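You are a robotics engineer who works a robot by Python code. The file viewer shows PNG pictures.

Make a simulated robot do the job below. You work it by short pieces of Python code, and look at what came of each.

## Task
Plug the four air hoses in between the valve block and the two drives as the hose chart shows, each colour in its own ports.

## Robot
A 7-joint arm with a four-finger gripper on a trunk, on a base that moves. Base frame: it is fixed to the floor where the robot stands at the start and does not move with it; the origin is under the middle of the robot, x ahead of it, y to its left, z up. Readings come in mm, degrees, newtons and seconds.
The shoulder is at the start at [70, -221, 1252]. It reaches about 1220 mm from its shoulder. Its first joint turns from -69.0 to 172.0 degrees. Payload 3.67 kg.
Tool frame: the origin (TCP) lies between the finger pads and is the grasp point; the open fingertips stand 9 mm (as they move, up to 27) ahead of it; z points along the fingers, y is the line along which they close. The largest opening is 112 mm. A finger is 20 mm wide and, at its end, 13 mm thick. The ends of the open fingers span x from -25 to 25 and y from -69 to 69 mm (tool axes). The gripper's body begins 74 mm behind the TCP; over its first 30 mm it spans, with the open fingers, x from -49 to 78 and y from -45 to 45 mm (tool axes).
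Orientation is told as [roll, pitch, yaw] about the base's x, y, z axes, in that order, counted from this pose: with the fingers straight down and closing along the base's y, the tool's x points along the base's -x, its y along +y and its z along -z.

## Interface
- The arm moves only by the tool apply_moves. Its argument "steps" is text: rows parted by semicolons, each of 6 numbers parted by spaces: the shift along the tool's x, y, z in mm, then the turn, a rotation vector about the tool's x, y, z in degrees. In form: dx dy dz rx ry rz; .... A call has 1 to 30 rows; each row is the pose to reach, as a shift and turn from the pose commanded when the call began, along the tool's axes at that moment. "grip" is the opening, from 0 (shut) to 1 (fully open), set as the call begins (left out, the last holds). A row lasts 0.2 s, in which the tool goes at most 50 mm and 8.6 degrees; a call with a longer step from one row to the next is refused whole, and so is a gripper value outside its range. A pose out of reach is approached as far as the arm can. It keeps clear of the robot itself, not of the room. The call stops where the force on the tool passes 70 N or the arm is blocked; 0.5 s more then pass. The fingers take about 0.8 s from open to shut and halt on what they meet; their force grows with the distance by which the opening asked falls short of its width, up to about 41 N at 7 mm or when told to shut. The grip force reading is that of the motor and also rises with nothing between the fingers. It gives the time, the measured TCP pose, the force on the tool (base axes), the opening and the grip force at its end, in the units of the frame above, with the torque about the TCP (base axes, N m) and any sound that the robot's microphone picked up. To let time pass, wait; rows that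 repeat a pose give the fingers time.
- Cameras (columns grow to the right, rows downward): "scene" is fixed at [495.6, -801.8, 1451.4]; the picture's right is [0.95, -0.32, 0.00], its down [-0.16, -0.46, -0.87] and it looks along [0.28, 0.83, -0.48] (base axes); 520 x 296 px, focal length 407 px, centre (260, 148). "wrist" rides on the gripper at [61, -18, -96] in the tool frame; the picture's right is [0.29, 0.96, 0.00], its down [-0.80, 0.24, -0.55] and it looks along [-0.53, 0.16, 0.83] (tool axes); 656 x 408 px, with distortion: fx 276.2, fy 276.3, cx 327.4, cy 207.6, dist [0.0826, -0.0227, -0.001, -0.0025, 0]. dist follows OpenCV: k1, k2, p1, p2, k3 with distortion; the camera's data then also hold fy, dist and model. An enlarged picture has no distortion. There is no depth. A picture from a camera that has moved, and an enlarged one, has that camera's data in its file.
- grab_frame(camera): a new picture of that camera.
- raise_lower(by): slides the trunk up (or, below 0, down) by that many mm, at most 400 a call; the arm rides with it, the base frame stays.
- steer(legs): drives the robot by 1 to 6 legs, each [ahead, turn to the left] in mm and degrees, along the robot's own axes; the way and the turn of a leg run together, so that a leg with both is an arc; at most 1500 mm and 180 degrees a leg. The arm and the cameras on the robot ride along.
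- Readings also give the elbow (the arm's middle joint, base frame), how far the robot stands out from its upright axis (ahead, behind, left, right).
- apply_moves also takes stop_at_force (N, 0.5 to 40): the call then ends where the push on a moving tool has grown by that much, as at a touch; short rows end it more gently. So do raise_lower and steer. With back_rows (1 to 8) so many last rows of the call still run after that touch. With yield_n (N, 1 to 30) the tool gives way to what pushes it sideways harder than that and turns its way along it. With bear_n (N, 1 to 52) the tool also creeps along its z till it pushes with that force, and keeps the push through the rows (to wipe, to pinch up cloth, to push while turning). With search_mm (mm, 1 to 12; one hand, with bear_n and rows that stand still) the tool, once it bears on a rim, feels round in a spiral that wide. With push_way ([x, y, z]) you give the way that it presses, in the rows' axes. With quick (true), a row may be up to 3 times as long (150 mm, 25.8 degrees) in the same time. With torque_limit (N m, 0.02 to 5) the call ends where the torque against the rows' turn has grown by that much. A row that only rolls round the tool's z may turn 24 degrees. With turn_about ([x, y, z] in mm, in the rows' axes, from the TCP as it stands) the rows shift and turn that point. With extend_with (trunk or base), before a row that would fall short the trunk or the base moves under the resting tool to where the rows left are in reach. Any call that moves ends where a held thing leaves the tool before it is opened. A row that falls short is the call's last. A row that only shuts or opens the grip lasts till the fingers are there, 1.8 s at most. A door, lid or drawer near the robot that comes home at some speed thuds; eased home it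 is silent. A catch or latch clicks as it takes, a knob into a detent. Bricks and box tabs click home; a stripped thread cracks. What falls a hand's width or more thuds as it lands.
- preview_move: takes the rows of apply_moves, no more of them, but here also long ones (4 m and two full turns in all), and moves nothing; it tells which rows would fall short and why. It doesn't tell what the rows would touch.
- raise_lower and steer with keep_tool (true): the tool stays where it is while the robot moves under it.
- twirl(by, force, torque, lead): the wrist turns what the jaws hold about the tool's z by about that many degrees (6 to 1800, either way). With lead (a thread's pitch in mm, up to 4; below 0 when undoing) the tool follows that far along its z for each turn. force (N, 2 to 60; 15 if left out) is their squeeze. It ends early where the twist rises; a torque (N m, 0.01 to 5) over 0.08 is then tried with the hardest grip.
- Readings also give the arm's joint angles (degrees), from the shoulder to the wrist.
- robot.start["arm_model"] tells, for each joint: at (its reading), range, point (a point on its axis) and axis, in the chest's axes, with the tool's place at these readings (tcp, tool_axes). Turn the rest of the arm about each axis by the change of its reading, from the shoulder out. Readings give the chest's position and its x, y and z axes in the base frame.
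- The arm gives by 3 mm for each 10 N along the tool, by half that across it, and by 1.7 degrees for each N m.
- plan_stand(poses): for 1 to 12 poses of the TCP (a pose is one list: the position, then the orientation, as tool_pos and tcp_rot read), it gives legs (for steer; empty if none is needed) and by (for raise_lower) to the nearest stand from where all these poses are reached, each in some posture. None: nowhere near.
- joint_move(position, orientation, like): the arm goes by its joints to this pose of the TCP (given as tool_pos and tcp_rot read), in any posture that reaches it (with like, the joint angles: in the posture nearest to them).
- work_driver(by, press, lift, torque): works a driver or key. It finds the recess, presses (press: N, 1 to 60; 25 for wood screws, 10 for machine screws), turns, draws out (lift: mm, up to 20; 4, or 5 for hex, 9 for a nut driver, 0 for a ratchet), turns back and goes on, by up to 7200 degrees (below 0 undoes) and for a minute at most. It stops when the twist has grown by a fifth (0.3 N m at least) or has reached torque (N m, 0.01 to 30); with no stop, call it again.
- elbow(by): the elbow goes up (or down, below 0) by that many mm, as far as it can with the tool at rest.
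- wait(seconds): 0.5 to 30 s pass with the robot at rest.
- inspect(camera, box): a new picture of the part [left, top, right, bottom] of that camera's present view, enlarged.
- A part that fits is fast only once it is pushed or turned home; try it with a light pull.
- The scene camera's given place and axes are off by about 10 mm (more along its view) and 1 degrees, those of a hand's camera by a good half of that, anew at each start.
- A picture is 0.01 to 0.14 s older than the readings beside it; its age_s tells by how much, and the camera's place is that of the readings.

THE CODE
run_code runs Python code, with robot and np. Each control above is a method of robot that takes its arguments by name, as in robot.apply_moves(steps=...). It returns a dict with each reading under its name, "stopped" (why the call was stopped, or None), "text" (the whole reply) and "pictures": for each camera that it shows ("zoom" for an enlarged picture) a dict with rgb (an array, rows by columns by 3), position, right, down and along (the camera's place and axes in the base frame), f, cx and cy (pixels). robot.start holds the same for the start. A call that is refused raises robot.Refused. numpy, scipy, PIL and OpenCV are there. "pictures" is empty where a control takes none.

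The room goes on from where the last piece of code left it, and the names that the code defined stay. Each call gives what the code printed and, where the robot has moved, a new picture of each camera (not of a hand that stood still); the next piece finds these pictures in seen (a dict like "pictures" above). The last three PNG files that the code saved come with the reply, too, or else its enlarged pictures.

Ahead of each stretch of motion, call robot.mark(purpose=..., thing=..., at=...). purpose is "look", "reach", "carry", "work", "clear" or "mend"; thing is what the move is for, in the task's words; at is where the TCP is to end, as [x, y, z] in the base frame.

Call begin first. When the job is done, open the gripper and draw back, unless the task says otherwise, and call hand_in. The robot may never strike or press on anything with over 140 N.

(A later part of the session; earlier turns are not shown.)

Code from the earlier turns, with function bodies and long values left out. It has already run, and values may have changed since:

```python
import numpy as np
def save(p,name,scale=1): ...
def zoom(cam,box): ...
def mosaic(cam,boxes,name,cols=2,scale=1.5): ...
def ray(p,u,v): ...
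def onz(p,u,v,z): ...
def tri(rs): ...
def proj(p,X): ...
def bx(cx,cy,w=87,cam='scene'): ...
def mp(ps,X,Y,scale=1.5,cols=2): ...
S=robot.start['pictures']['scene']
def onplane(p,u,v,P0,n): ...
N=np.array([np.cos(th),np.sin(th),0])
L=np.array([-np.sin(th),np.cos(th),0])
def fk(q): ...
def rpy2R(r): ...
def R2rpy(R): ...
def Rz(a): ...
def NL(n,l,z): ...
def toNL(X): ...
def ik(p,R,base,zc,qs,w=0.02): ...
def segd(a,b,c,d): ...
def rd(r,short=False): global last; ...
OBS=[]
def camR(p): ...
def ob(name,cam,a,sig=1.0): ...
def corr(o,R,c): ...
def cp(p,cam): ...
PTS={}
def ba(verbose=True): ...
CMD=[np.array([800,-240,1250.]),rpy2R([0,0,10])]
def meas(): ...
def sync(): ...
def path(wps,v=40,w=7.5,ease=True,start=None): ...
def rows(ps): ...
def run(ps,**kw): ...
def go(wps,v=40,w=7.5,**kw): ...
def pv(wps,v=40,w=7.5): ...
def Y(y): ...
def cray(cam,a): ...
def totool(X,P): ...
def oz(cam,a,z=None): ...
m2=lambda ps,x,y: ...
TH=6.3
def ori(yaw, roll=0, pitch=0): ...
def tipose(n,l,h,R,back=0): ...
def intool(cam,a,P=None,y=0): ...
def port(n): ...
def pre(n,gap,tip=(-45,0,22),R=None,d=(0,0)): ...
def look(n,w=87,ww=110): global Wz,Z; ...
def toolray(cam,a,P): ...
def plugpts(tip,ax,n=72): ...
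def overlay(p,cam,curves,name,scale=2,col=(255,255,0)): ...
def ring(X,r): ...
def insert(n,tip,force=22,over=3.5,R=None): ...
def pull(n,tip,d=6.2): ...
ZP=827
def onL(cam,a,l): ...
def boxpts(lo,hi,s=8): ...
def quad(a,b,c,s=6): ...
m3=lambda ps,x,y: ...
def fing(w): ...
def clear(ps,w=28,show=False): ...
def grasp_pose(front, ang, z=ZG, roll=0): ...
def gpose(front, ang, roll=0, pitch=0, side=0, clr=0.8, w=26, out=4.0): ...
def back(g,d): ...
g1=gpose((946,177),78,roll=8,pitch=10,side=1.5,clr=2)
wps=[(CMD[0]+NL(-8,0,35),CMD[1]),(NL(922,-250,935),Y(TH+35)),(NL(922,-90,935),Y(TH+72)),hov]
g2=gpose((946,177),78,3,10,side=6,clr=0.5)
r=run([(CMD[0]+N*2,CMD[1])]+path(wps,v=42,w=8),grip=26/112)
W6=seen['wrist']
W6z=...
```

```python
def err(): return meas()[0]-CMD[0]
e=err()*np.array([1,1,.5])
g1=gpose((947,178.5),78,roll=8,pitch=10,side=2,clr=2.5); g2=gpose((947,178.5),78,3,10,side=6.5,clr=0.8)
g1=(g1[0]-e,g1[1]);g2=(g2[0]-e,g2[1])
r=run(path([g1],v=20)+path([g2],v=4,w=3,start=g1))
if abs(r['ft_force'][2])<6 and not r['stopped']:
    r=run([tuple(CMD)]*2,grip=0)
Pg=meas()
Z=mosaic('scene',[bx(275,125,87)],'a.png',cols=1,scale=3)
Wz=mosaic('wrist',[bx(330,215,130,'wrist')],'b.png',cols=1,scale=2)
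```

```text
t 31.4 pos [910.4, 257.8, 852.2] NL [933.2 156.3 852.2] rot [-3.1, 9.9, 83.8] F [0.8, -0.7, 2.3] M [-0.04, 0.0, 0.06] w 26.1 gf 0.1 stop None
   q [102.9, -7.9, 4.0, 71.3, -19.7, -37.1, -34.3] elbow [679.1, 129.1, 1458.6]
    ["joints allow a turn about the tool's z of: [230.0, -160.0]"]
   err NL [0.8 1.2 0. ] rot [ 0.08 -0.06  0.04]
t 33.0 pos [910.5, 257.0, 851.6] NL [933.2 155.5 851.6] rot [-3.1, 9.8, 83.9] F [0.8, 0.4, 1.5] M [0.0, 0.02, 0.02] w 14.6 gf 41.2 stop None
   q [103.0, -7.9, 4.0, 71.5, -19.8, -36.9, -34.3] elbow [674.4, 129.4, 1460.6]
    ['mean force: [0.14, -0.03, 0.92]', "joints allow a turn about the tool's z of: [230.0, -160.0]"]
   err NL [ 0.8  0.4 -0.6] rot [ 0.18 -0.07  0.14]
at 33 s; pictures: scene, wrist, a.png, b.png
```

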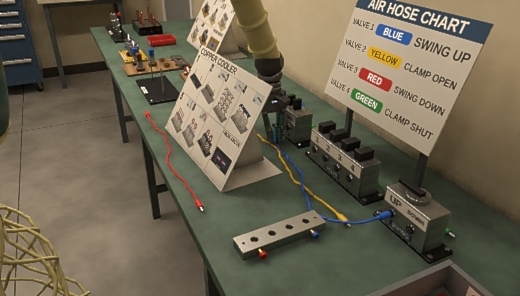

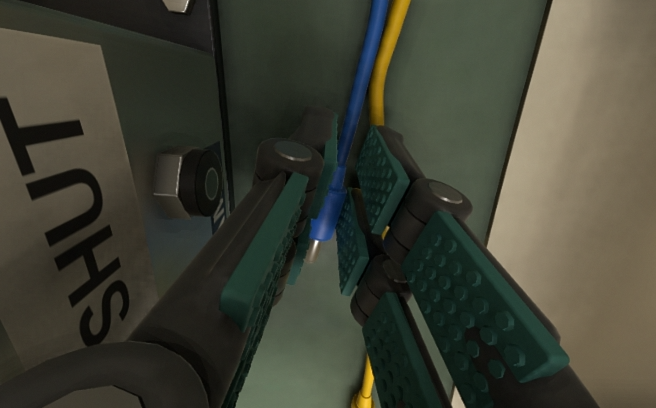

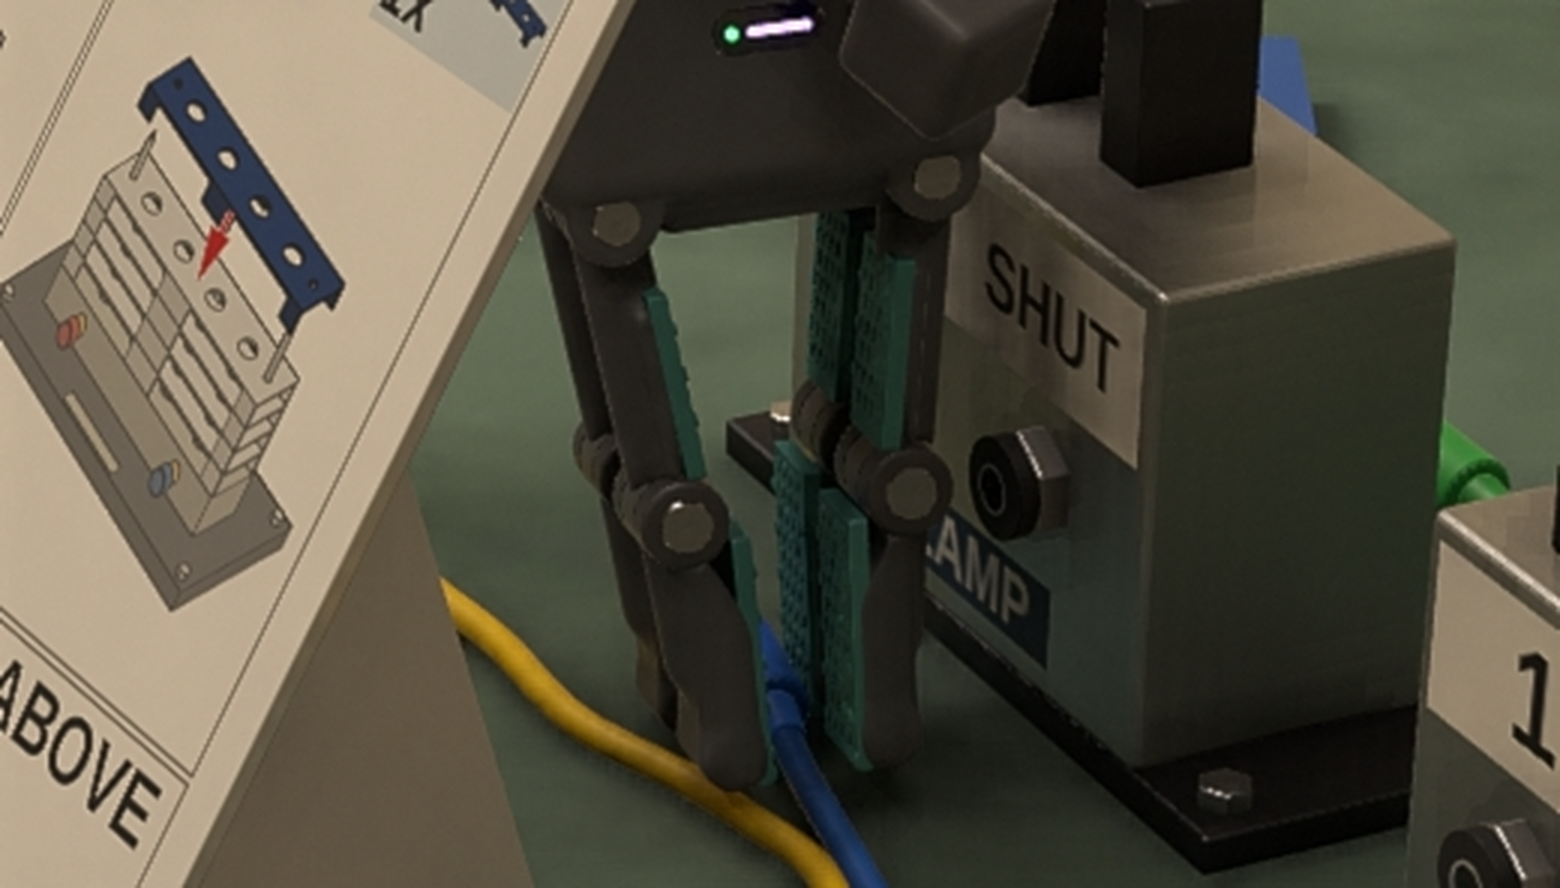

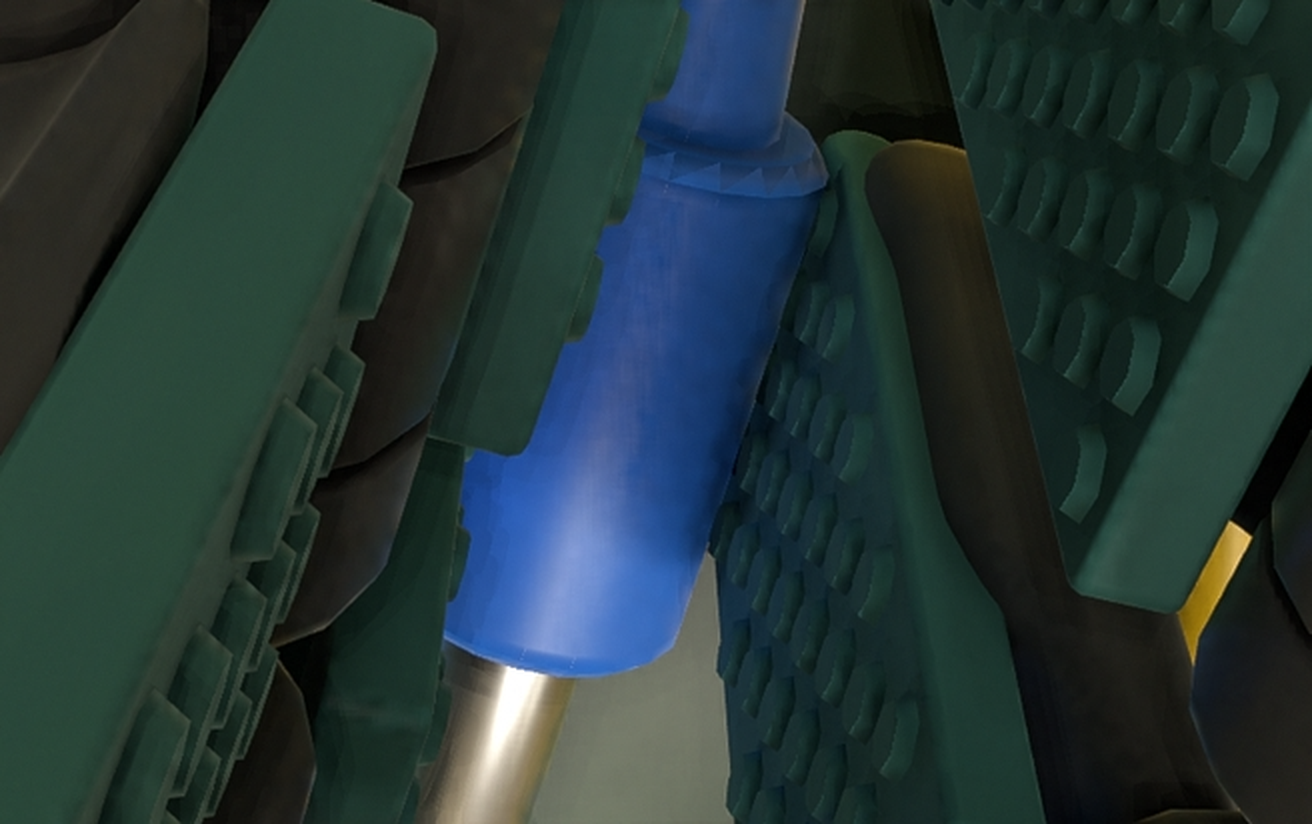

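```python
ZA=827.6
def held(): return zoom('wrist',bx(328,222,170,'wrist'))
PROF=[(0,2.3),(1.5,3.4),(16.3,3.4),(16.31,6.8),(17.3,7.7),(40.5,7.7),(41.5,6.8),(41.5,4.8),(52,3.8)]
def show_held(H,P,tip,pitch,name='b.png',extra=[]):
    ax=P[1]@np.array([-np.cos(np.radians(pitch)),0,-np.sin(np.radians(pitch))])
    overlay(H,'wrist',plugpts(P[0]+P[1]@np.array(tip),ax)+extra,name)
Hg=held()
ft=totool(NL(947,178.5,ZA),Pg);print(ft)
pt=9.85
tipg=np.array([ft[0]-16.3*np.cos(np.radians(pt)),0.3,ft[2]-0.3-16.3*np.sin(np.radians(pt))]);print(tipg)
show_held(Hg,Pg,tipg,pt)
Rin=ori(TH,0,10)
tgt=pre('V1',9,tipg,Rin);print(toNL(tgt[0]))
wps=[(CMD[0]+NL(-4,-3,38),ori(TH+76,3,10)),(NL(922,70,895),ori(TH+55,0,10)),(NL(918,5,892),ori(TH+15,0,10)),tgt]
clear(path(wps,v=25),w=15);clear([pre('V1',-16,tipg,Rin)],w=26)
```

```text
[-29.11  -7.49  19.76]
[-45.17   0.3   16.67]
[922.76 -11.81 893.14]
n 14 {('fing', 'ports'): (13, 0), ('fing', 'blocks'): (19, 0), ('body', 'blocks'): (19, 0), ('fore', 'sign'): (37, 0)} q end [109.   4.  -4.  82.   8. -37.   6.]
n 1 {('fing', 'ports'): (3, 0), ('fing', 'blocks'): (9, 0), ('body', 'blocks'): (16, 0)} q end [108.   4.  -4.  78.   8. -40.   7.]
at 33 s; pictures: b.png
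```

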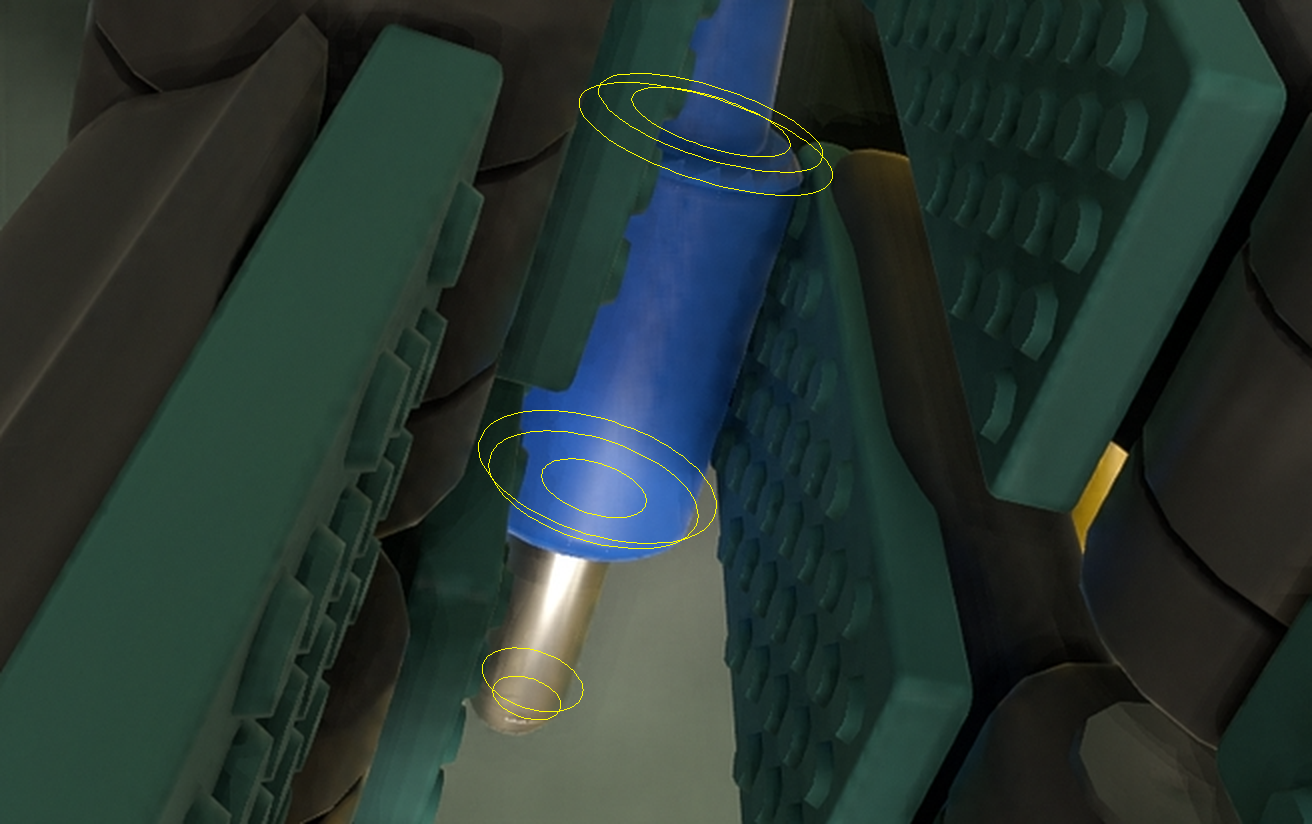

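```python
tipg=np.array([-46.5,-0.3,16.5])
tgt=pre('V1',9,tipg,Rin)
wps=[(CMD[0]+NL(-4,-3,38),ori(TH+74,3,10)),(NL(922,80,895),ori(TH+45,0,10)),(NL(918,10,893),ori(TH+12,0,10)),tgt]
robot.mark(purpose='carry',thing='blue hose',at=list(pre('V1',-16,tipg,Rin)[0]))
r=go(wps,v=26,w=7)
def check(n,tip,pitch):
    global H,Z
    P=meas();H=zoom('wrist',bx(325,235,190,'wrist'))
    show_held(H,P,tip,pitch,extra=[ring(PTS[n],4.2),ring(PTS[n],9.5)])
    u=proj(cp(S,'scene'),PTS[n]-20*N)
    Z=mosaic('scene',[bx(u[0],u[1],87),bx(320,180,220)],'a.png')
    print('tip rel port',toNL(P[0]+P[1]@np.array(tip)-PTS[n]),'port px',proj(cp(H,'wrist'),PTS[n])*2)
check('V1',tipg,10)
```

```text
t 36.2 pos [916.1, 90.7, 892.9] NL [920.5 -10.4 892.9] rot [0.2, 9.9, 6.5] F [-0.8, 0.1, -0.1] M [0.04, -0.01, 0.0] w 14.6 gf 40.7 stop None
   q [109.8, 3.8, -3.8, 82.7, 7.9, -37.0, 6.6] elbow [709.8, 21.3, 1524.0]
    ["joints allow a turn about the tool's z of: [200.0, -220.0]"]
   err NL [-0.9  0.8 -0.3] rot [ 0.21 -0.08  0.17]
tip rel port [-9.85  1.04 -0.23] port px [505.52 699.48]
at 36 s; pictures: scene, wrist, b.png, a.png
```

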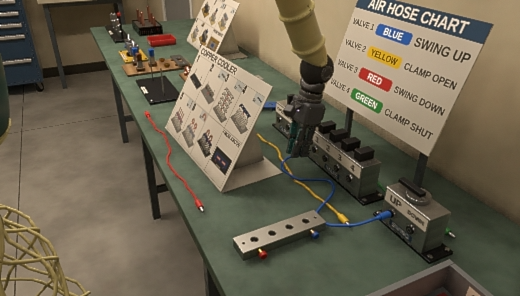

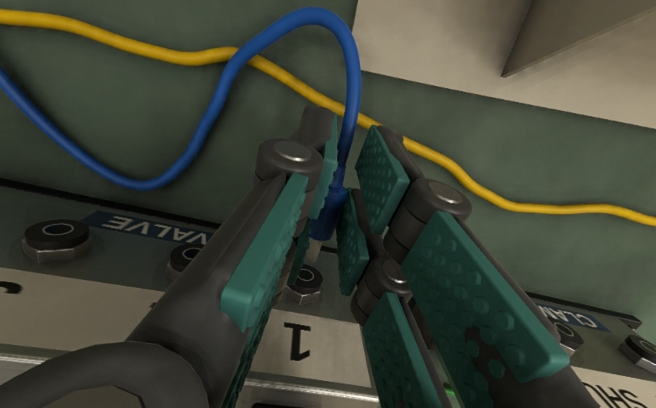

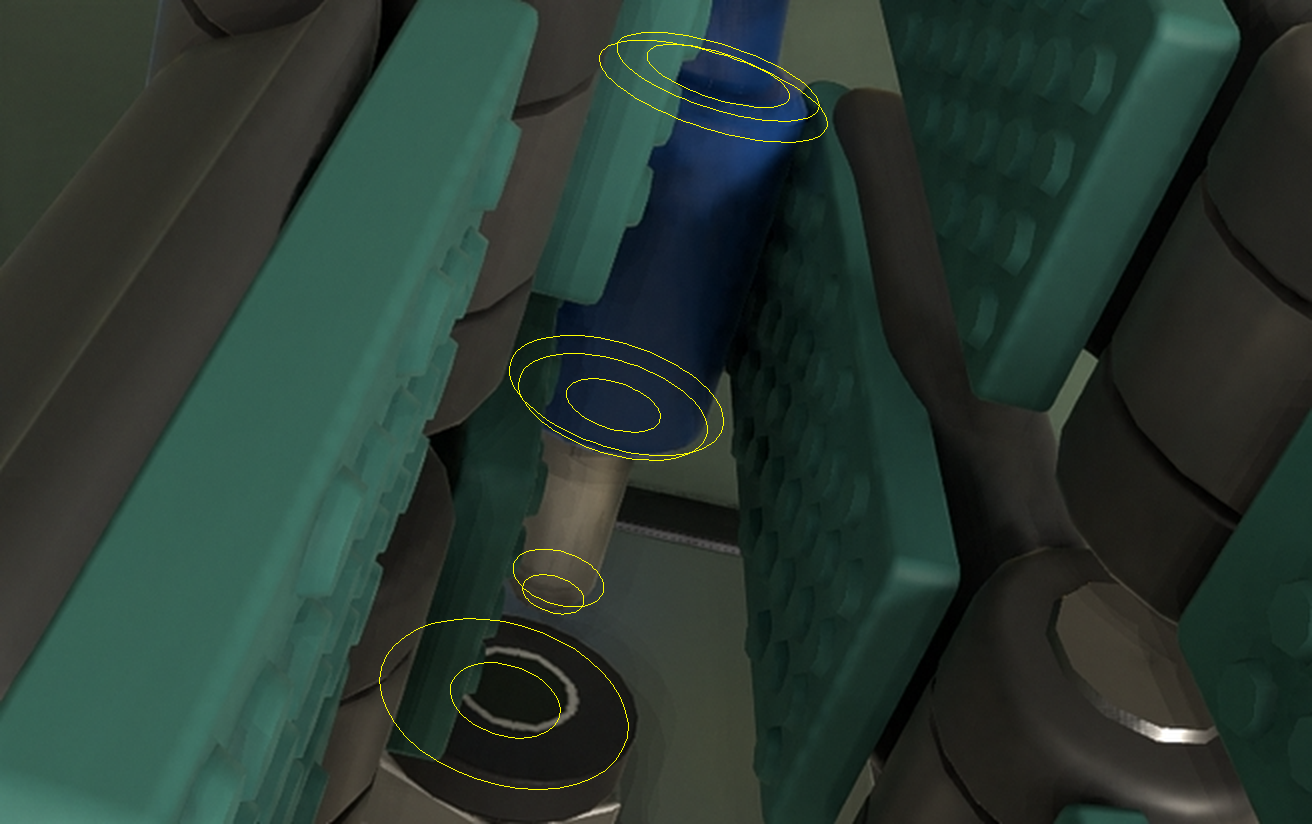

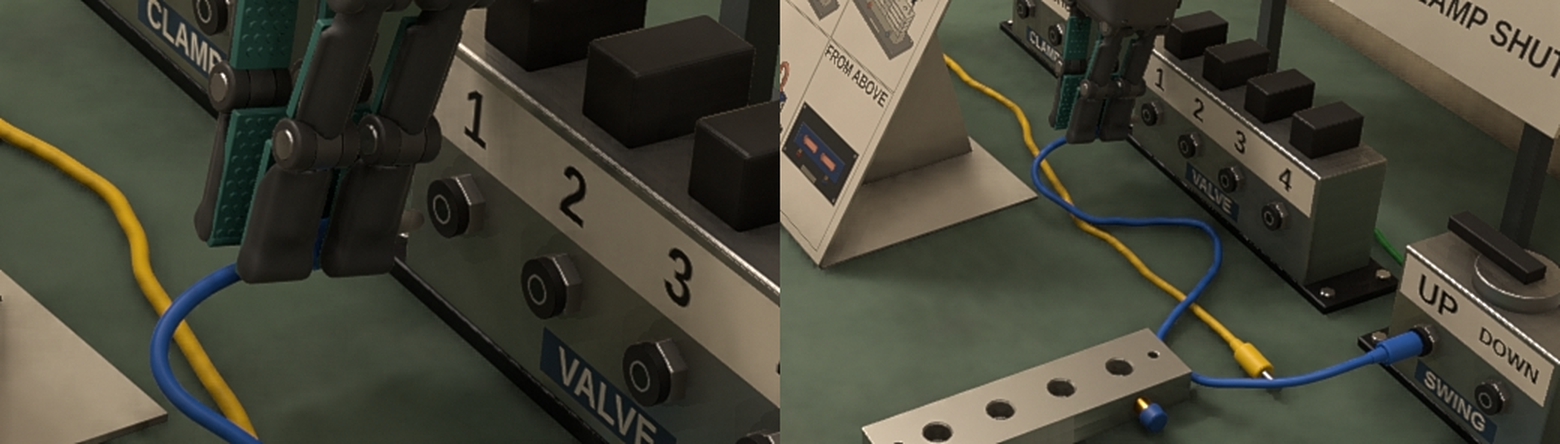

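```python
P=meas()
ob('V1','wrist',(H,521/2,688/2),sig=2.5)
ob('V1','scene',mp(Z,442,207));ob('V2','scene',mp(Z,537,288));ob('V3','scene',mp(Z,640,374))
Wy=mosaic('wrist',[bx(60,235,110,'wrist'),bx(600,345,110,'wrist')],'c.png',scale=1.2)
Z2=mosaic('scene',[bx(311,148,44)],'a.png',cols=1,scale=3)
print(toNL(tri([cray('wrist',(H,521/2,688/2)),cray('scene',mp(Z,442,207))])[0]))
X,e=tri([cray('wrist',(H,556/2,585/2)),cray('scene',mp(Z,417,218))]);print(toNL(X),e,totool(X,P))
```

```text
[972.67 -10.7  868.94]
[964.14 -10.21 866.92] [0.2466020559256128, 0.24660205592577225] [-47.44  -0.05  18.1 ]
at 36 s; pictures: c.png, a.png
```

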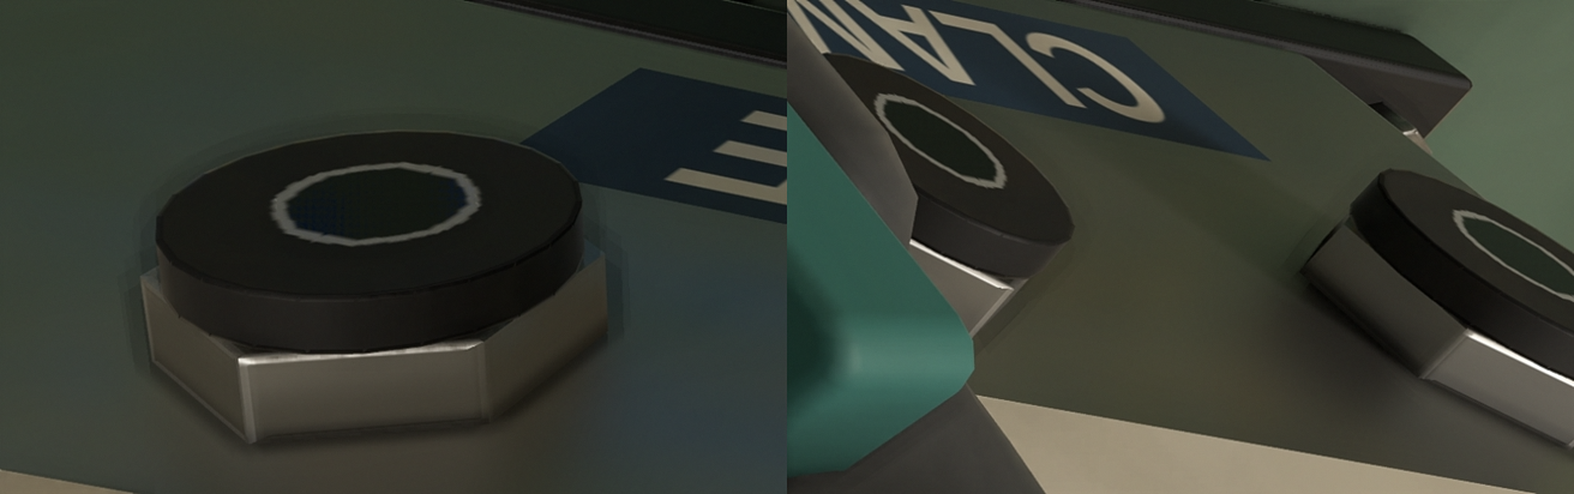

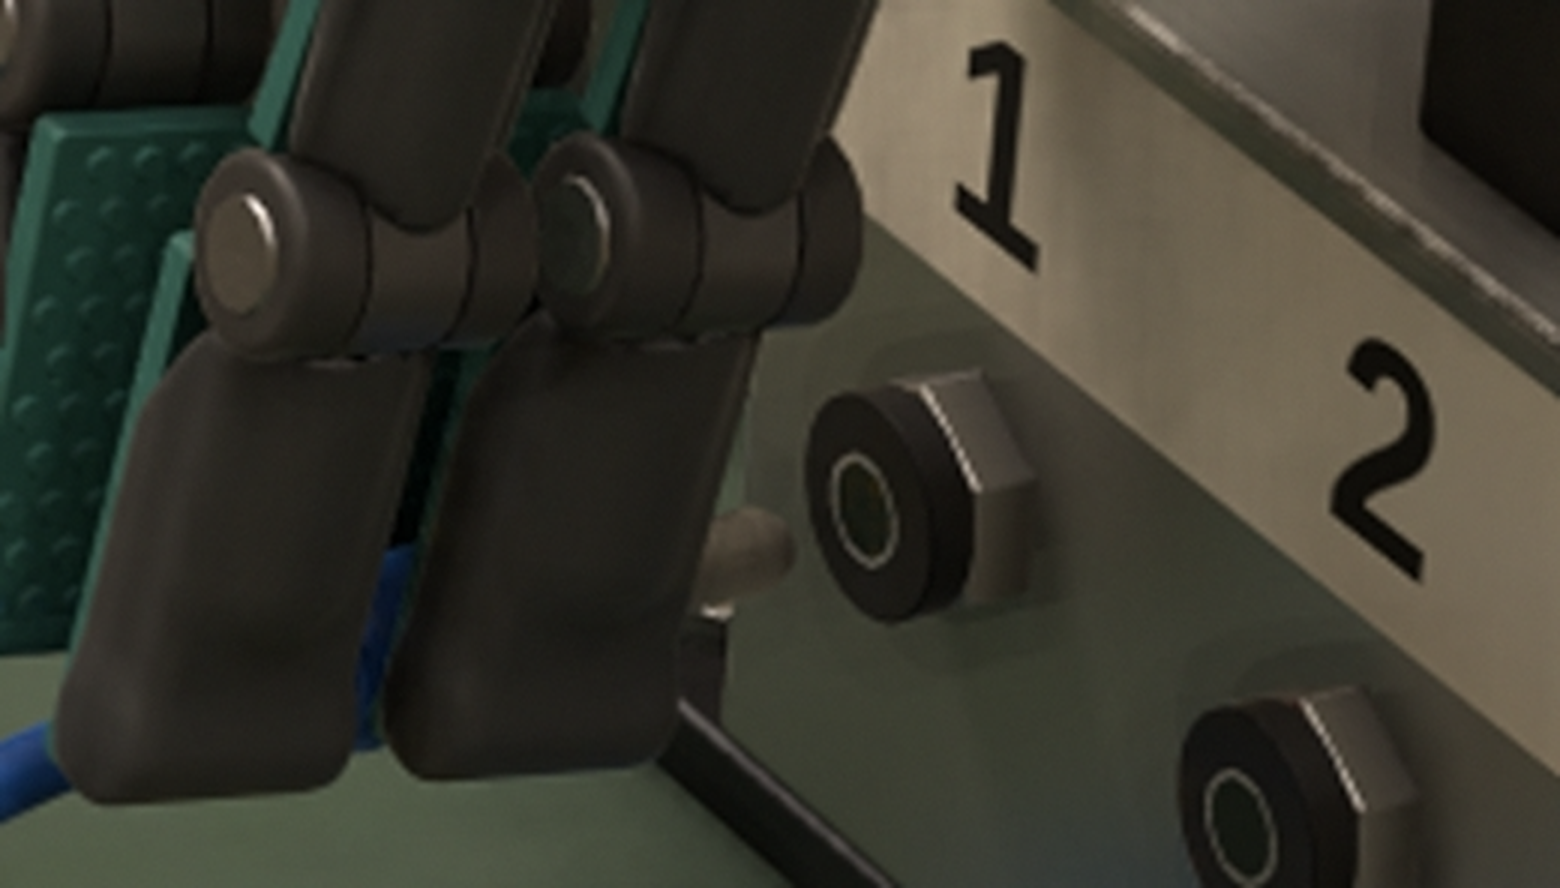

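```python
for n,x,y in [('V3',377,204),('CS',939,140),('CO',1519,255)]: ob(n,'wrist',m2(Wy,x,y),sig=4)
Xp=tri([cray('wrist',(H,521/2,688/2)),cray('scene',m3(Z2,863,510))])[0]
Xt,e=tri([cray('wrist',(H,556/2,585/2)),cray('scene',m3(Z2,776,546))]);print(toNL(Xp),toNL(Xt),e,totool(Xt,P))
ba(False)
for n in ['CO','CS','V1','V2','V3','V4','SD']: print(n,port(n))
def insert2(Xp,Xt,force=22,over=4.0):
    R=CMD[1]; e=toNL(Xp-Xt); print('to port',e)
    a=min(3,e[0]-3); p1=CMD[0]+NL(a,e[1],e[2]); left=e[0]-a+15+over; k=int(np.ceil(left/4.5))
    return run([(p1,R)]+[(p1+N*left*(i+1)/k,R) for i in range(k)],stop_at_force=force)
TIP=totool(Xt,P)
robot.mark(purpose='work',thing='blue hose',at=list(CMD[0]+N*24))
r=insert2(Xp,Xt,over=4.5)
print(toNL(meas()[0]+meas()[1]@TIP-Xp))
if 'snap' in r['text'] and not r['stopped']: r=pull('V1',TIP,d=7.5)
check('V1',TIP,10)
```

```text
[972.96 -10.53 868.05] [964.9  -10.12 866.27] [0.5136673591474215, 0.5136673591476839] [-48.29   0.03  18.6 ]
cal {'scene': array([-8.81,  1.08,  5.08, -0.9 ,  0.69, -0.46]), 'wrist': array([-2.97, -0.18, 13.16, -0.28, -0.31,  0.07])} sd [1.06 1.05 1.09 0.06 0.06 0.05 0.29 0.35 0.62 0.03 0.04 0.05] rms 0.5472245066361983
CO [967.14 194.51 873.7 ]
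CS [971.03 142.89 869.69]
V1 [973.09 -10.36 868.88]
V2 [973.26 -64.84 869.5 ]
V3 [ 973.4  -119.15  870.07]
V4 [ 973.83 -173.17  870.31]
SD [ 975.39 -386.91  870.45]
to port [ 8.06 -0.4   1.78]
t 38.1 pos [939.9, 93.0, 895.4] NL [944.4 -10.7 895.4] rot [0.0, 10.5, 6.3] F [-12.3, -0.5, 1.7] M [0.0, 0.24, 0.06] w 14.6 gf 40.6 stop None
   q [108.1, 4.1, -4.1, 77.8, 7.7, -40.8, 6.9] elbow [717.1, 25.9, 1507.8]
    ["joints allow a turn about the tool's z of: [190.0, -220.0]", 'heard: snap']
   err NL [-4.6  0.9  0.4] rot [-0.05  0.5  -0.  ]
[15.57 -0.14  0.26]
t 38.9 pos [940.7, 94.2, 893.7] NL [945.4  -9.6 893.7] rot [0.1, 9.6, 6.3] F [7.3, 3.2, -2.6] M [0.1, -0.06, 0.09] w 14.6 gf 41.0 stop None
   q [108.6, 4.0, -4.1, 79.0, 7.7, -39.2, 6.8] elbow [715.3, 21.0, 1511.3]
    ["joints allow a turn about the tool's z of: [200.0, -220.0]"]
   err NL [ 3.9  2.  -1.3] rot [ 0.14 -0.39 -0.02]
tip rel port [16.79  0.83 -1.58] F [ 7.61  2.38 -2.6 ]
tip rel port [16.79  0.83 -1.58] port px [591.58 409.83]
at 39 s; pictures: scene, wrist, b.png, a.png
```

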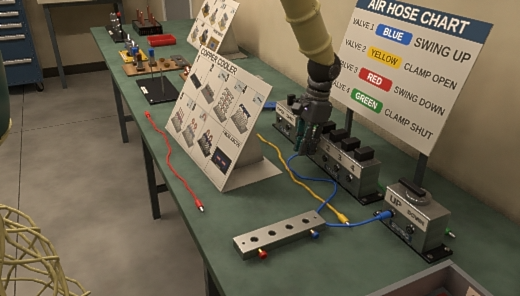

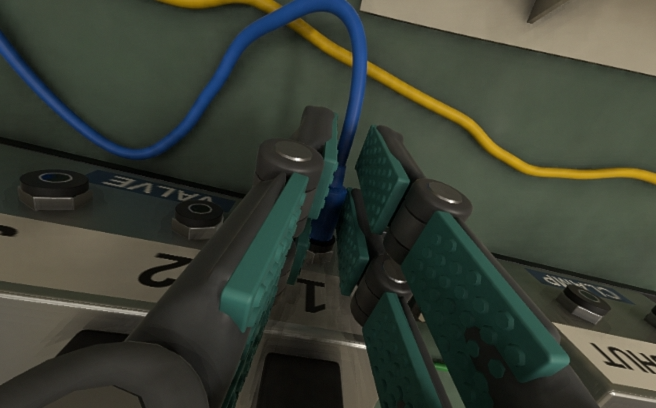

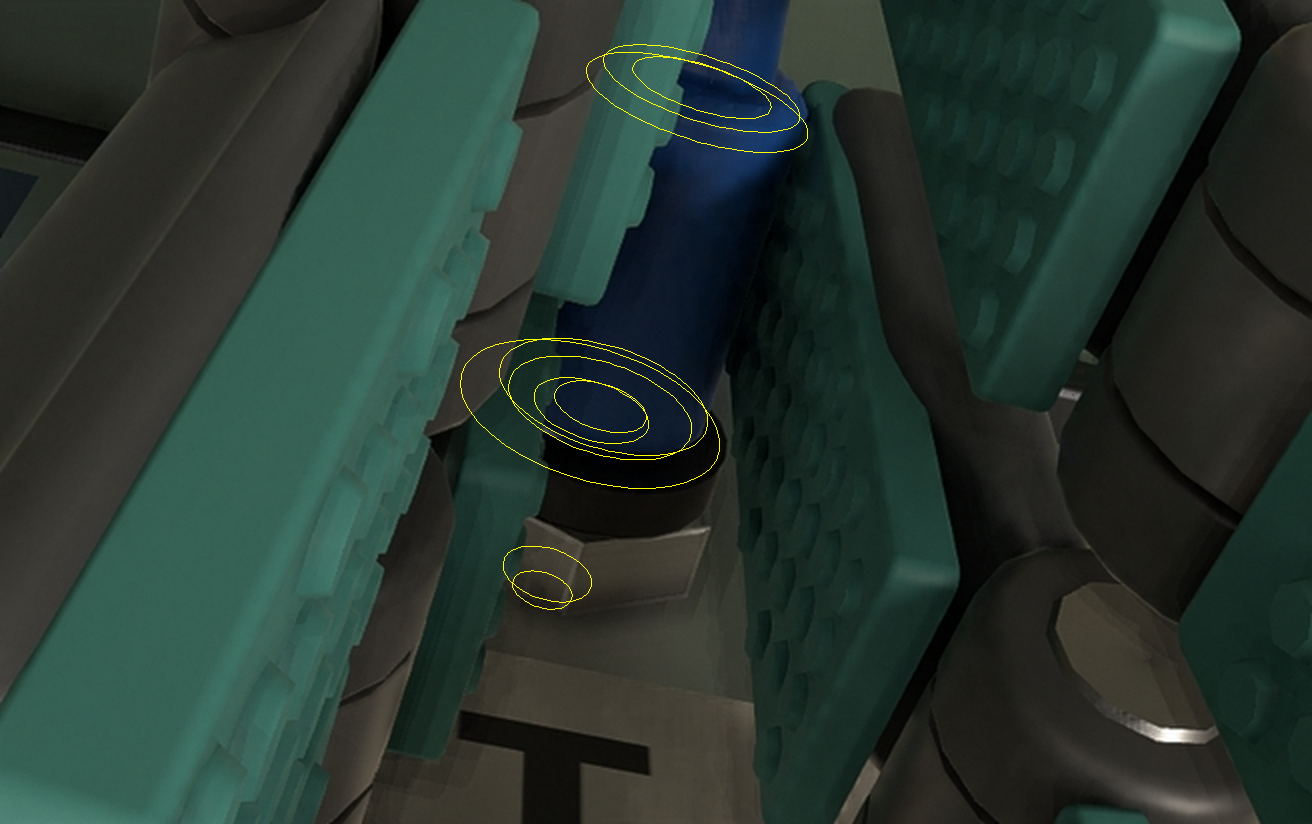

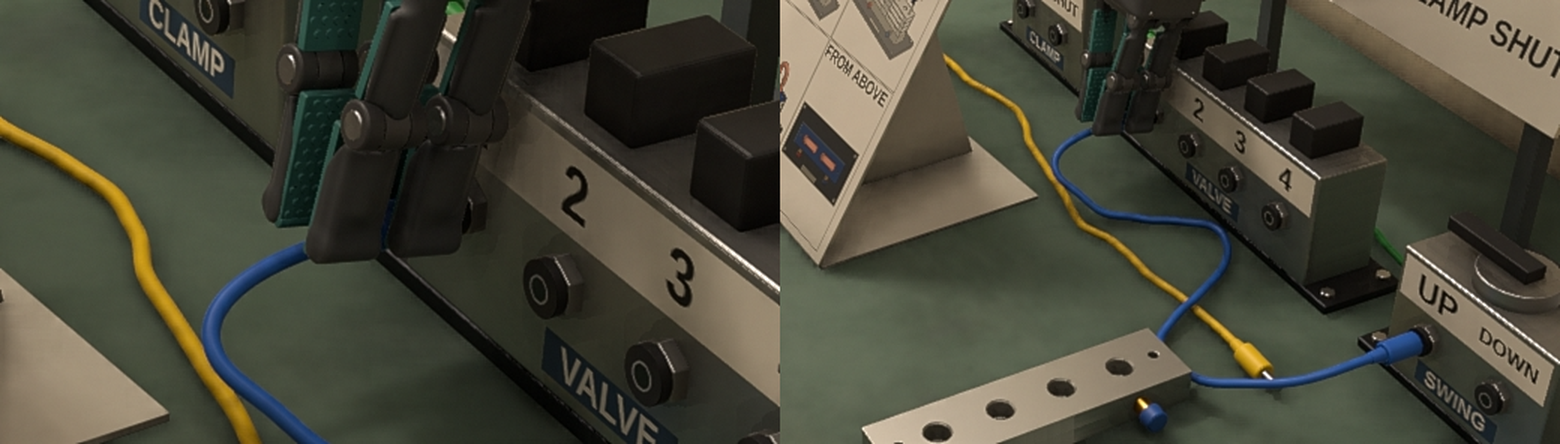

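```python
OBS[:]=[o for o in OBS if not(o['n']=='t1')]
PTS['CO']=NL(970.3,202.6,869.3)
for roll,pitch in [(0,0),(-4,0),(-4,5),(-6,0)]:
    g=gpose((902.5,326.6),90,roll,pitch); print(roll,pitch,toNL(g[0]),totool(NL(902.5,326.6,ZA),g)); clear([g],w=26)
for pitch in (0,5,10):
    clear([pre('CO',9,(-46,0,19.5-pitch*.2),ori(TH,0,pitch))],w=15)
for l,z,roll in [(380,1000,-4),(400,1000,-8),(360,1080,-4)]:
    clear([(NL(915,l,z),ori(TH+90,roll,0))],w=15)
```

```text
0 0 [902.5 297.6 847.6] [-29.   0.  20.]
n 1 {('fore', 'sign'): (16, 0), ('fing', 'sign'): (42, 0)} q end [100. -11.  12.  65. -17. -37. -45.]
-4 0 [904.05 297.6  849.21] [-29.     0.04  21.66]
n 1 {('fore', 'sign'): (28, 0), ('body', 'blocks'): (41, 0), ('fing', 'sign'): (42, 0)} q end [ 99.  -9.  14.  62. -15. -42. -48.]
-4 5 [904.2  299.62 851.28] [-28.95   0.04  21.3 ]
n 1 {('fore', 'sign'): (27, 0), ('fing', 'sign'): (42, 0), ('body', 'blocks'): (43, 0)} q end [ 98. -13.  10.  59. -15. -46. -47.]
-6 0 [904.91 297.6  849.96] [-29.     0.06  22.49]
n 1 {('fore', 'sign'): (33, 0), ('body', 'blocks'): (37, 0), ('fing', 'sign'): (42, 0)} q end [ 98.  -9.  14.  60. -14. -44. -50.]
n 1 {('body', 'sign'): (32, 0), ('fing', 'ports'): (34, 0), ('body', 'blocks'): (41, 0), ('fore', 'sign'): (43, 0)} q end [108. -14.  -2.  76.  12. -32.  21.]
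n 1 {('fing', 'ports'): (33, 0), ('body', 'blocks'): (33, 0), ('fing', 'blocks'): (40, 0), ('body', 'sign'): (44, 0)} q end [106. -12.  -1.  72.  12. -39.  20.]
n 1 {('body', 'blocks'): (25, 0), ('fing', 'ports'): (32, 0), ('fing', 'blocks'): (36, 0)} q end [105. -10.  -1.  69.  11. -46.  20.]
n 1 {} q end [107. -14.  16.  57. -10. -54. -47.]
n 1 {} q end [104. -15.  15.  50.  -7. -60. -49.]
n 1 {} q end [115. -11.  18.  63. -11. -56. -47.]
at 39 s; pictures: none, as the robot has not moved
```

```python
g=gpose((902.5,326.6),90,-4,0,w=27);hov=back(g,45)
wps=[(CMD[0]+NL(-8,3,32),CMD[1]),(NL(922,90,925),ori(TH+40,0,6)),(NL(912,220,915),ori(TH+78,-3,2)),hov]
ps=[(CMD[0]+N*3,CMD[1])]+path(wps,v=40,w=8)
clear(ps,w=27)
```

```text
n 15 {('fing', 'ports'): (7, 0), ('fing', 'blocks'): (12, 0), ('body', 'blocks'): (19, 0), ('body', 'sign'): (38, 3)} q end [102.  -7.  17.  65. -19. -43. -46.]
at 39 s; pictures: none, as the robot has not moved
```

```python
robot.mark(purpose='reach',thing='yellow hose',at=list(g[0]))
r=run(ps,grip=27/112)
def plugview(front,ang,name='b.png',w=150):
    global H
    p=robot.grab_frame(camera='wrist')['pictures']['wrist']
    ax=np.cos(np.radians(ang))*N+np.sin(np.radians(ang))*L
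    f=NL(front[0],front[1],ZA);u=proj(cp(p,'wrist'),f-8*ax)
    H=zoom('wrist',bx(u[0],u[1],w,'wrist'))
    overlay(H,'wrist',plugpts(f+16.3*ax,ax),name)
PROF=[(0,2.3),(1.5,3.3),(16.3,3.3),(16.31,6.6),(17.3,7.5),(40.5,7.5),(41.5,6.6)]
plugview((902.5,326.6),90)
Z=mosaic('scene',[bx(255,50,140),bx(315,150,87)],'a.png')
```

```text
t 42.3 pos [868.4, 394.8, 893.5] NL [906.5 297.1 893.5] rot [4.0, 0.2, 96.2] F [-0.3, 0.0, 0.7] M [0.02, -0.03, 0.01] w 26.6 gf 0.0 stop None
   q [102.4, -7.4, 17.0, 64.5, -19.3, -43.5, -45.2] elbow [675.6, 132.1, 1461.0]
    ["joints allow a turn about the tool's z of: [240.0, -140.0]"]
   err NL [-0.7 -0.5 -0.6] rot [-0.2  -0.02 -0.1 ]
at 42 s; pictures: scene, wrist, b.png, a.png
```

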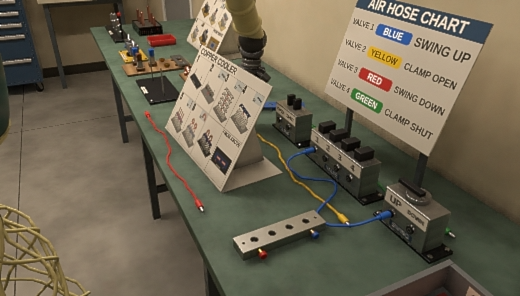

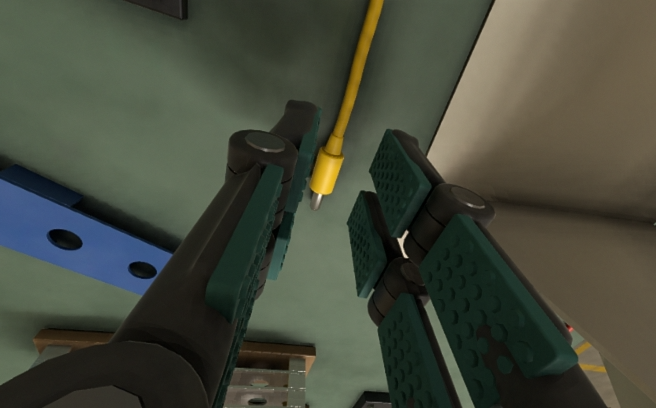

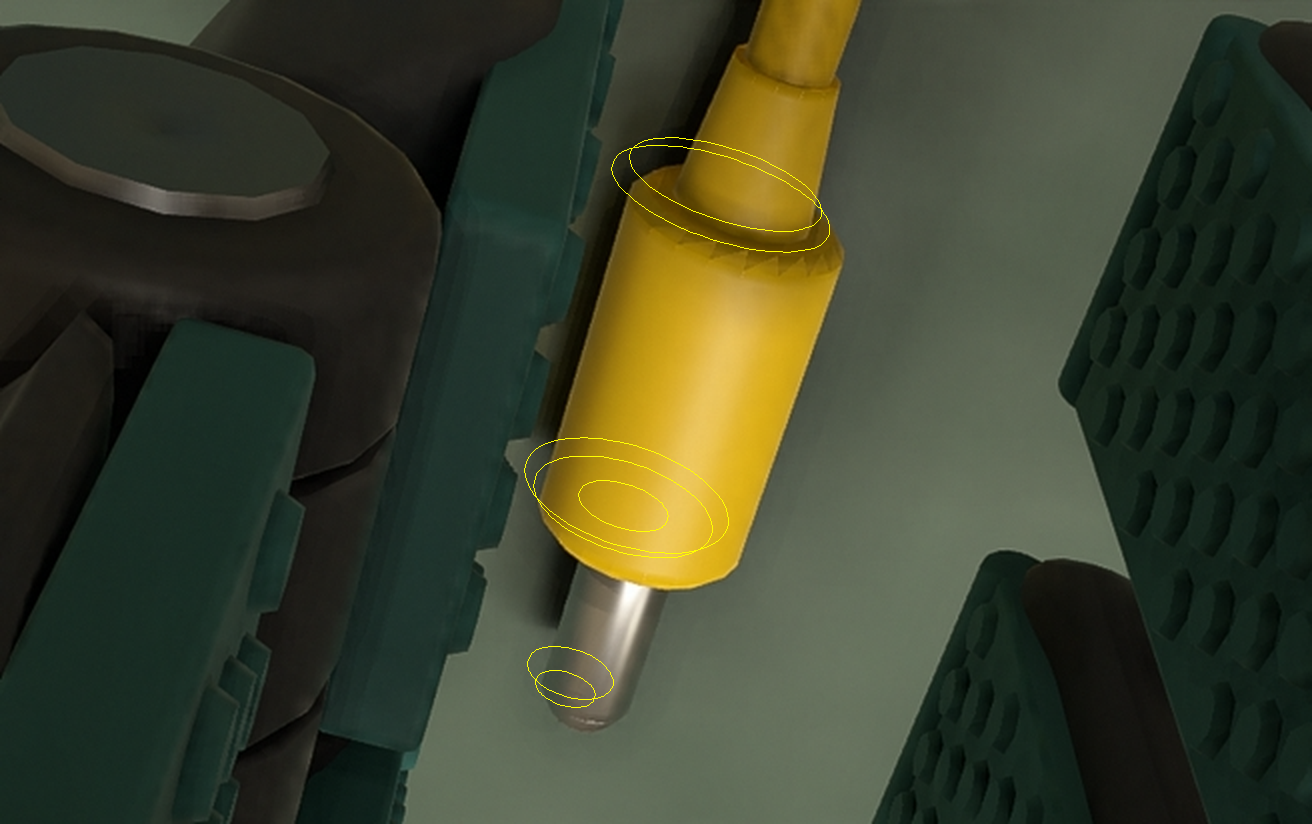

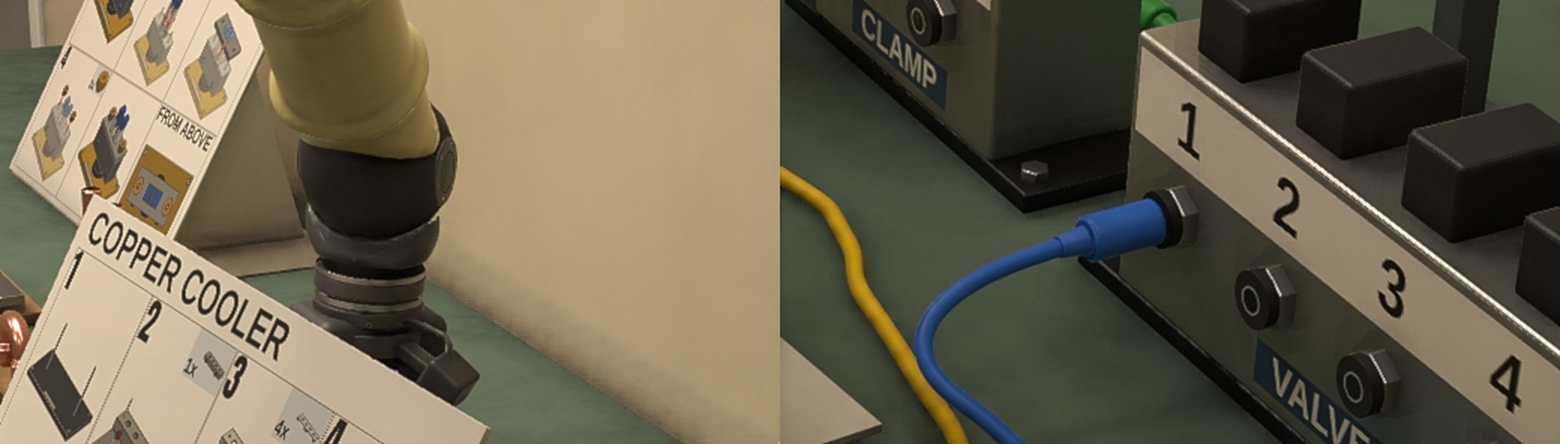

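```python
def hpt(x,y,z=None): return toNL(oz('wrist',(H,x/2,y/2),ZA if z is None else z))
f=hpt(640,538);rr=hpt(737,212);print(f,rr);ang=np.degrees(np.arctan2(f[1]-rr[1],f[0]-rr[0]));print(ang)
def grasp(f,ang,roll=0,pitch=0,side=0,clr=0.8,w=27,out=4.5):
    global Pg,Hg,tipg,gpitch
    e=err()*np.array([1,1,.5])
    g=gpose(f,ang,roll,pitch,side,clr,w,out);g=(g[0]-e,g[1])
    r=go([g],v=16,w=6)
    if abs(r['ft_force'][2])<5 and np.linalg.norm(r['ft_force'][:2])<4 and not r['stopped']:
        r=run([tuple(CMD)]*2,grip=0)
    Pg=meas();Hg=held();gpitch=pitch
    ft=totool(NL(f[0],f[1],ZA),Pg)
    tipg=np.array([ft[0]-16.3*np.cos(np.radians(pitch)),0,ft[2]-ft[1]*np.tan(np.radians(roll))*0-16.3*np.sin(np.radians(pitch))]);print('ft',ft,'tip',tipg)
    show_held(Hg,Pg,tipg,pitch)
    return r
r=grasp(f,ang,-4,0)
```

```text
[900.64 328.89 827.6 ] [901.22 303.14 827.6 ]
91.28133049522143
t 43.5 pos [864.8, 397.3, 849.2] NL [903.2 300.  849.2] rot [4.2, 0.2, 97.6] F [-0.5, 0.3, 0.4] M [0.0, 0.01, -0.01] w 26.6 gf 0.0 stop None
   q [97.9, -8.1, 16.5, 60.8, -20.0, -42.8, -46.4] elbow [673.1, 139.4, 1418.2]
    ["joints allow a turn about the tool's z of: [240.0, -140.0]"]
   err NL [-0.4  0.1 -0.4] rot [-0.22  0.17  0.02]
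t 44.2 pos [865.7, 397.4, 848.4] NL [904.1 300.  848.4] rot [4.2, 0.2, 97.5] F [-0.7, 0.7, 0.2] M [-0.02, 0.0, 0.0] w 14.8 gf 40.5 stop None
   q [97.9, -8.2, 16.5, 60.9, -20.0, -42.8, -46.3] elbow [674.3, 136.6, 1417.2]
    ['mean force: [-0.31, -0.03, -0.01]', "joints allow a turn about the tool's z of: [240.0, -140.0]"]
   err NL [ 0.5  0.1 -1.2] rot [-0.22  0.17 -0.08]
ft [-29.02   1.31  20.85] tip [-45.32   0.    20.85]
at 44 s; pictures: scene, wrist, b.png
```

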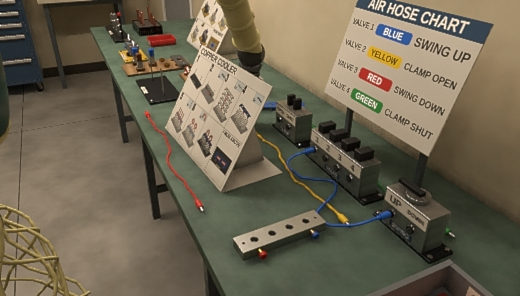

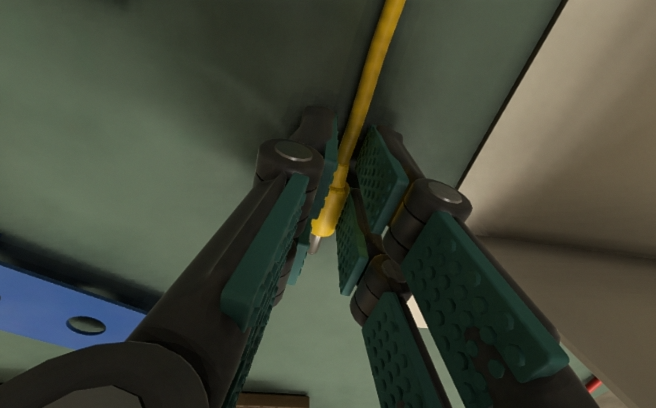

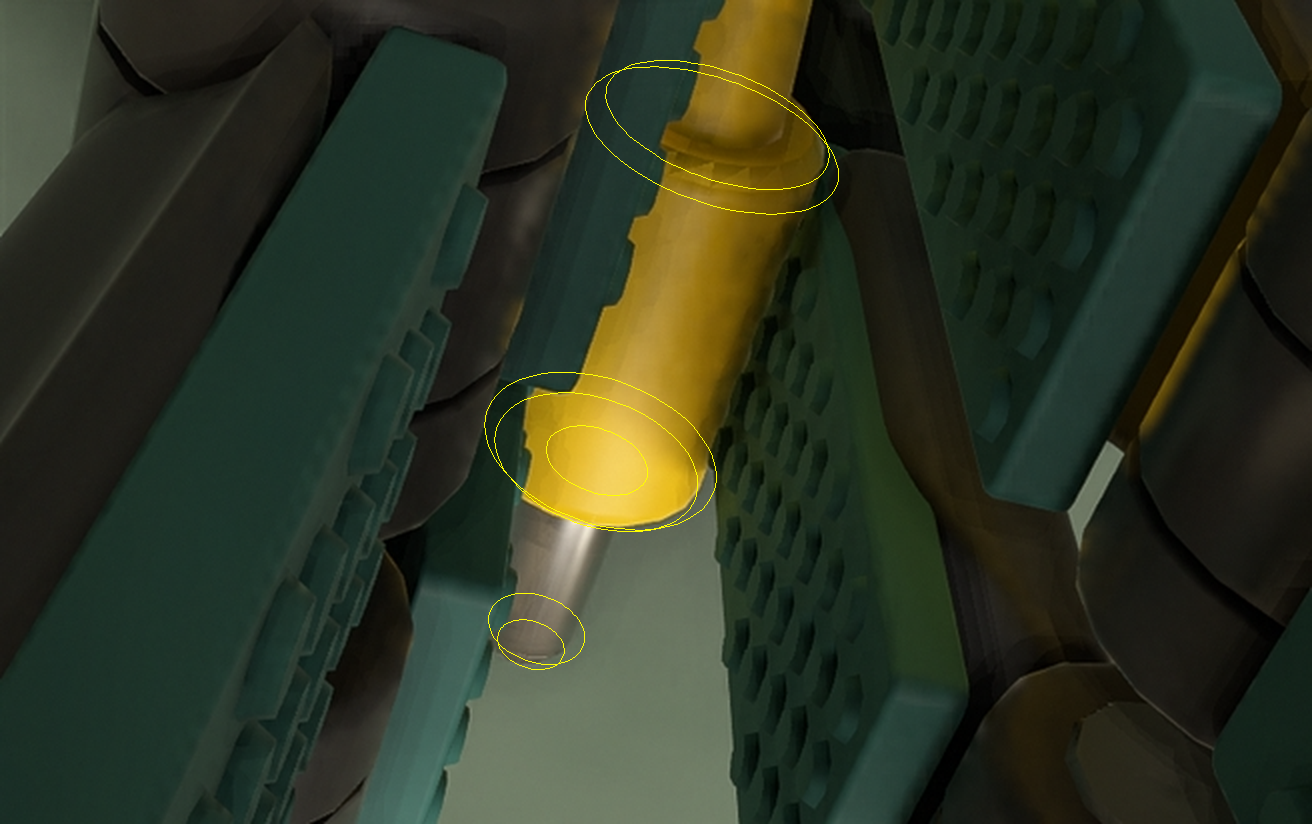

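```python
tipg=np.array([-45.8,-0.2,21.8])
wps=[(CMD[0]+NL(4,12,40),CMD[1]),(NL(915,410,990),ori(TH+85,-4,0))]
clear(path(wps,v=25),w=15)
robot.mark(purpose='carry',thing='yellow hose',at=list(wps[-1][0]))
r=go(wps,v=25)
Z=mosaic('scene',[bx(320,190,130),bx(290,140,160)],'a.png')
```

```text
n 9 {('fore', 'sign'): (36, 0), ('body', 'blocks'): (44, 0)} q end [104. -14.  19.  52. -15. -56. -39.]
t 46.5 pos [865.2, 506.2, 988.8] NL [915.5 408.2 988.8] rot [4.1, 0.2, 91.4] F [-0.1, 0.3, 0.1] M [0.0, -0.03, 0.0] w 14.8 gf 40.7 stop None
   q [103.5, -14.3, 19.0, 51.0, -15.2, -56.6, -38.9] elbow [633.7, 182.1, 1462.2]
    ["joints allow a turn about the tool's z of: [220.0, -150.0]"]
   err NL [ 0.5 -1.8 -1.2] rot [-0.2  0.1  0.1]
at 46 s; pictures: scene, wrist, a.png
```

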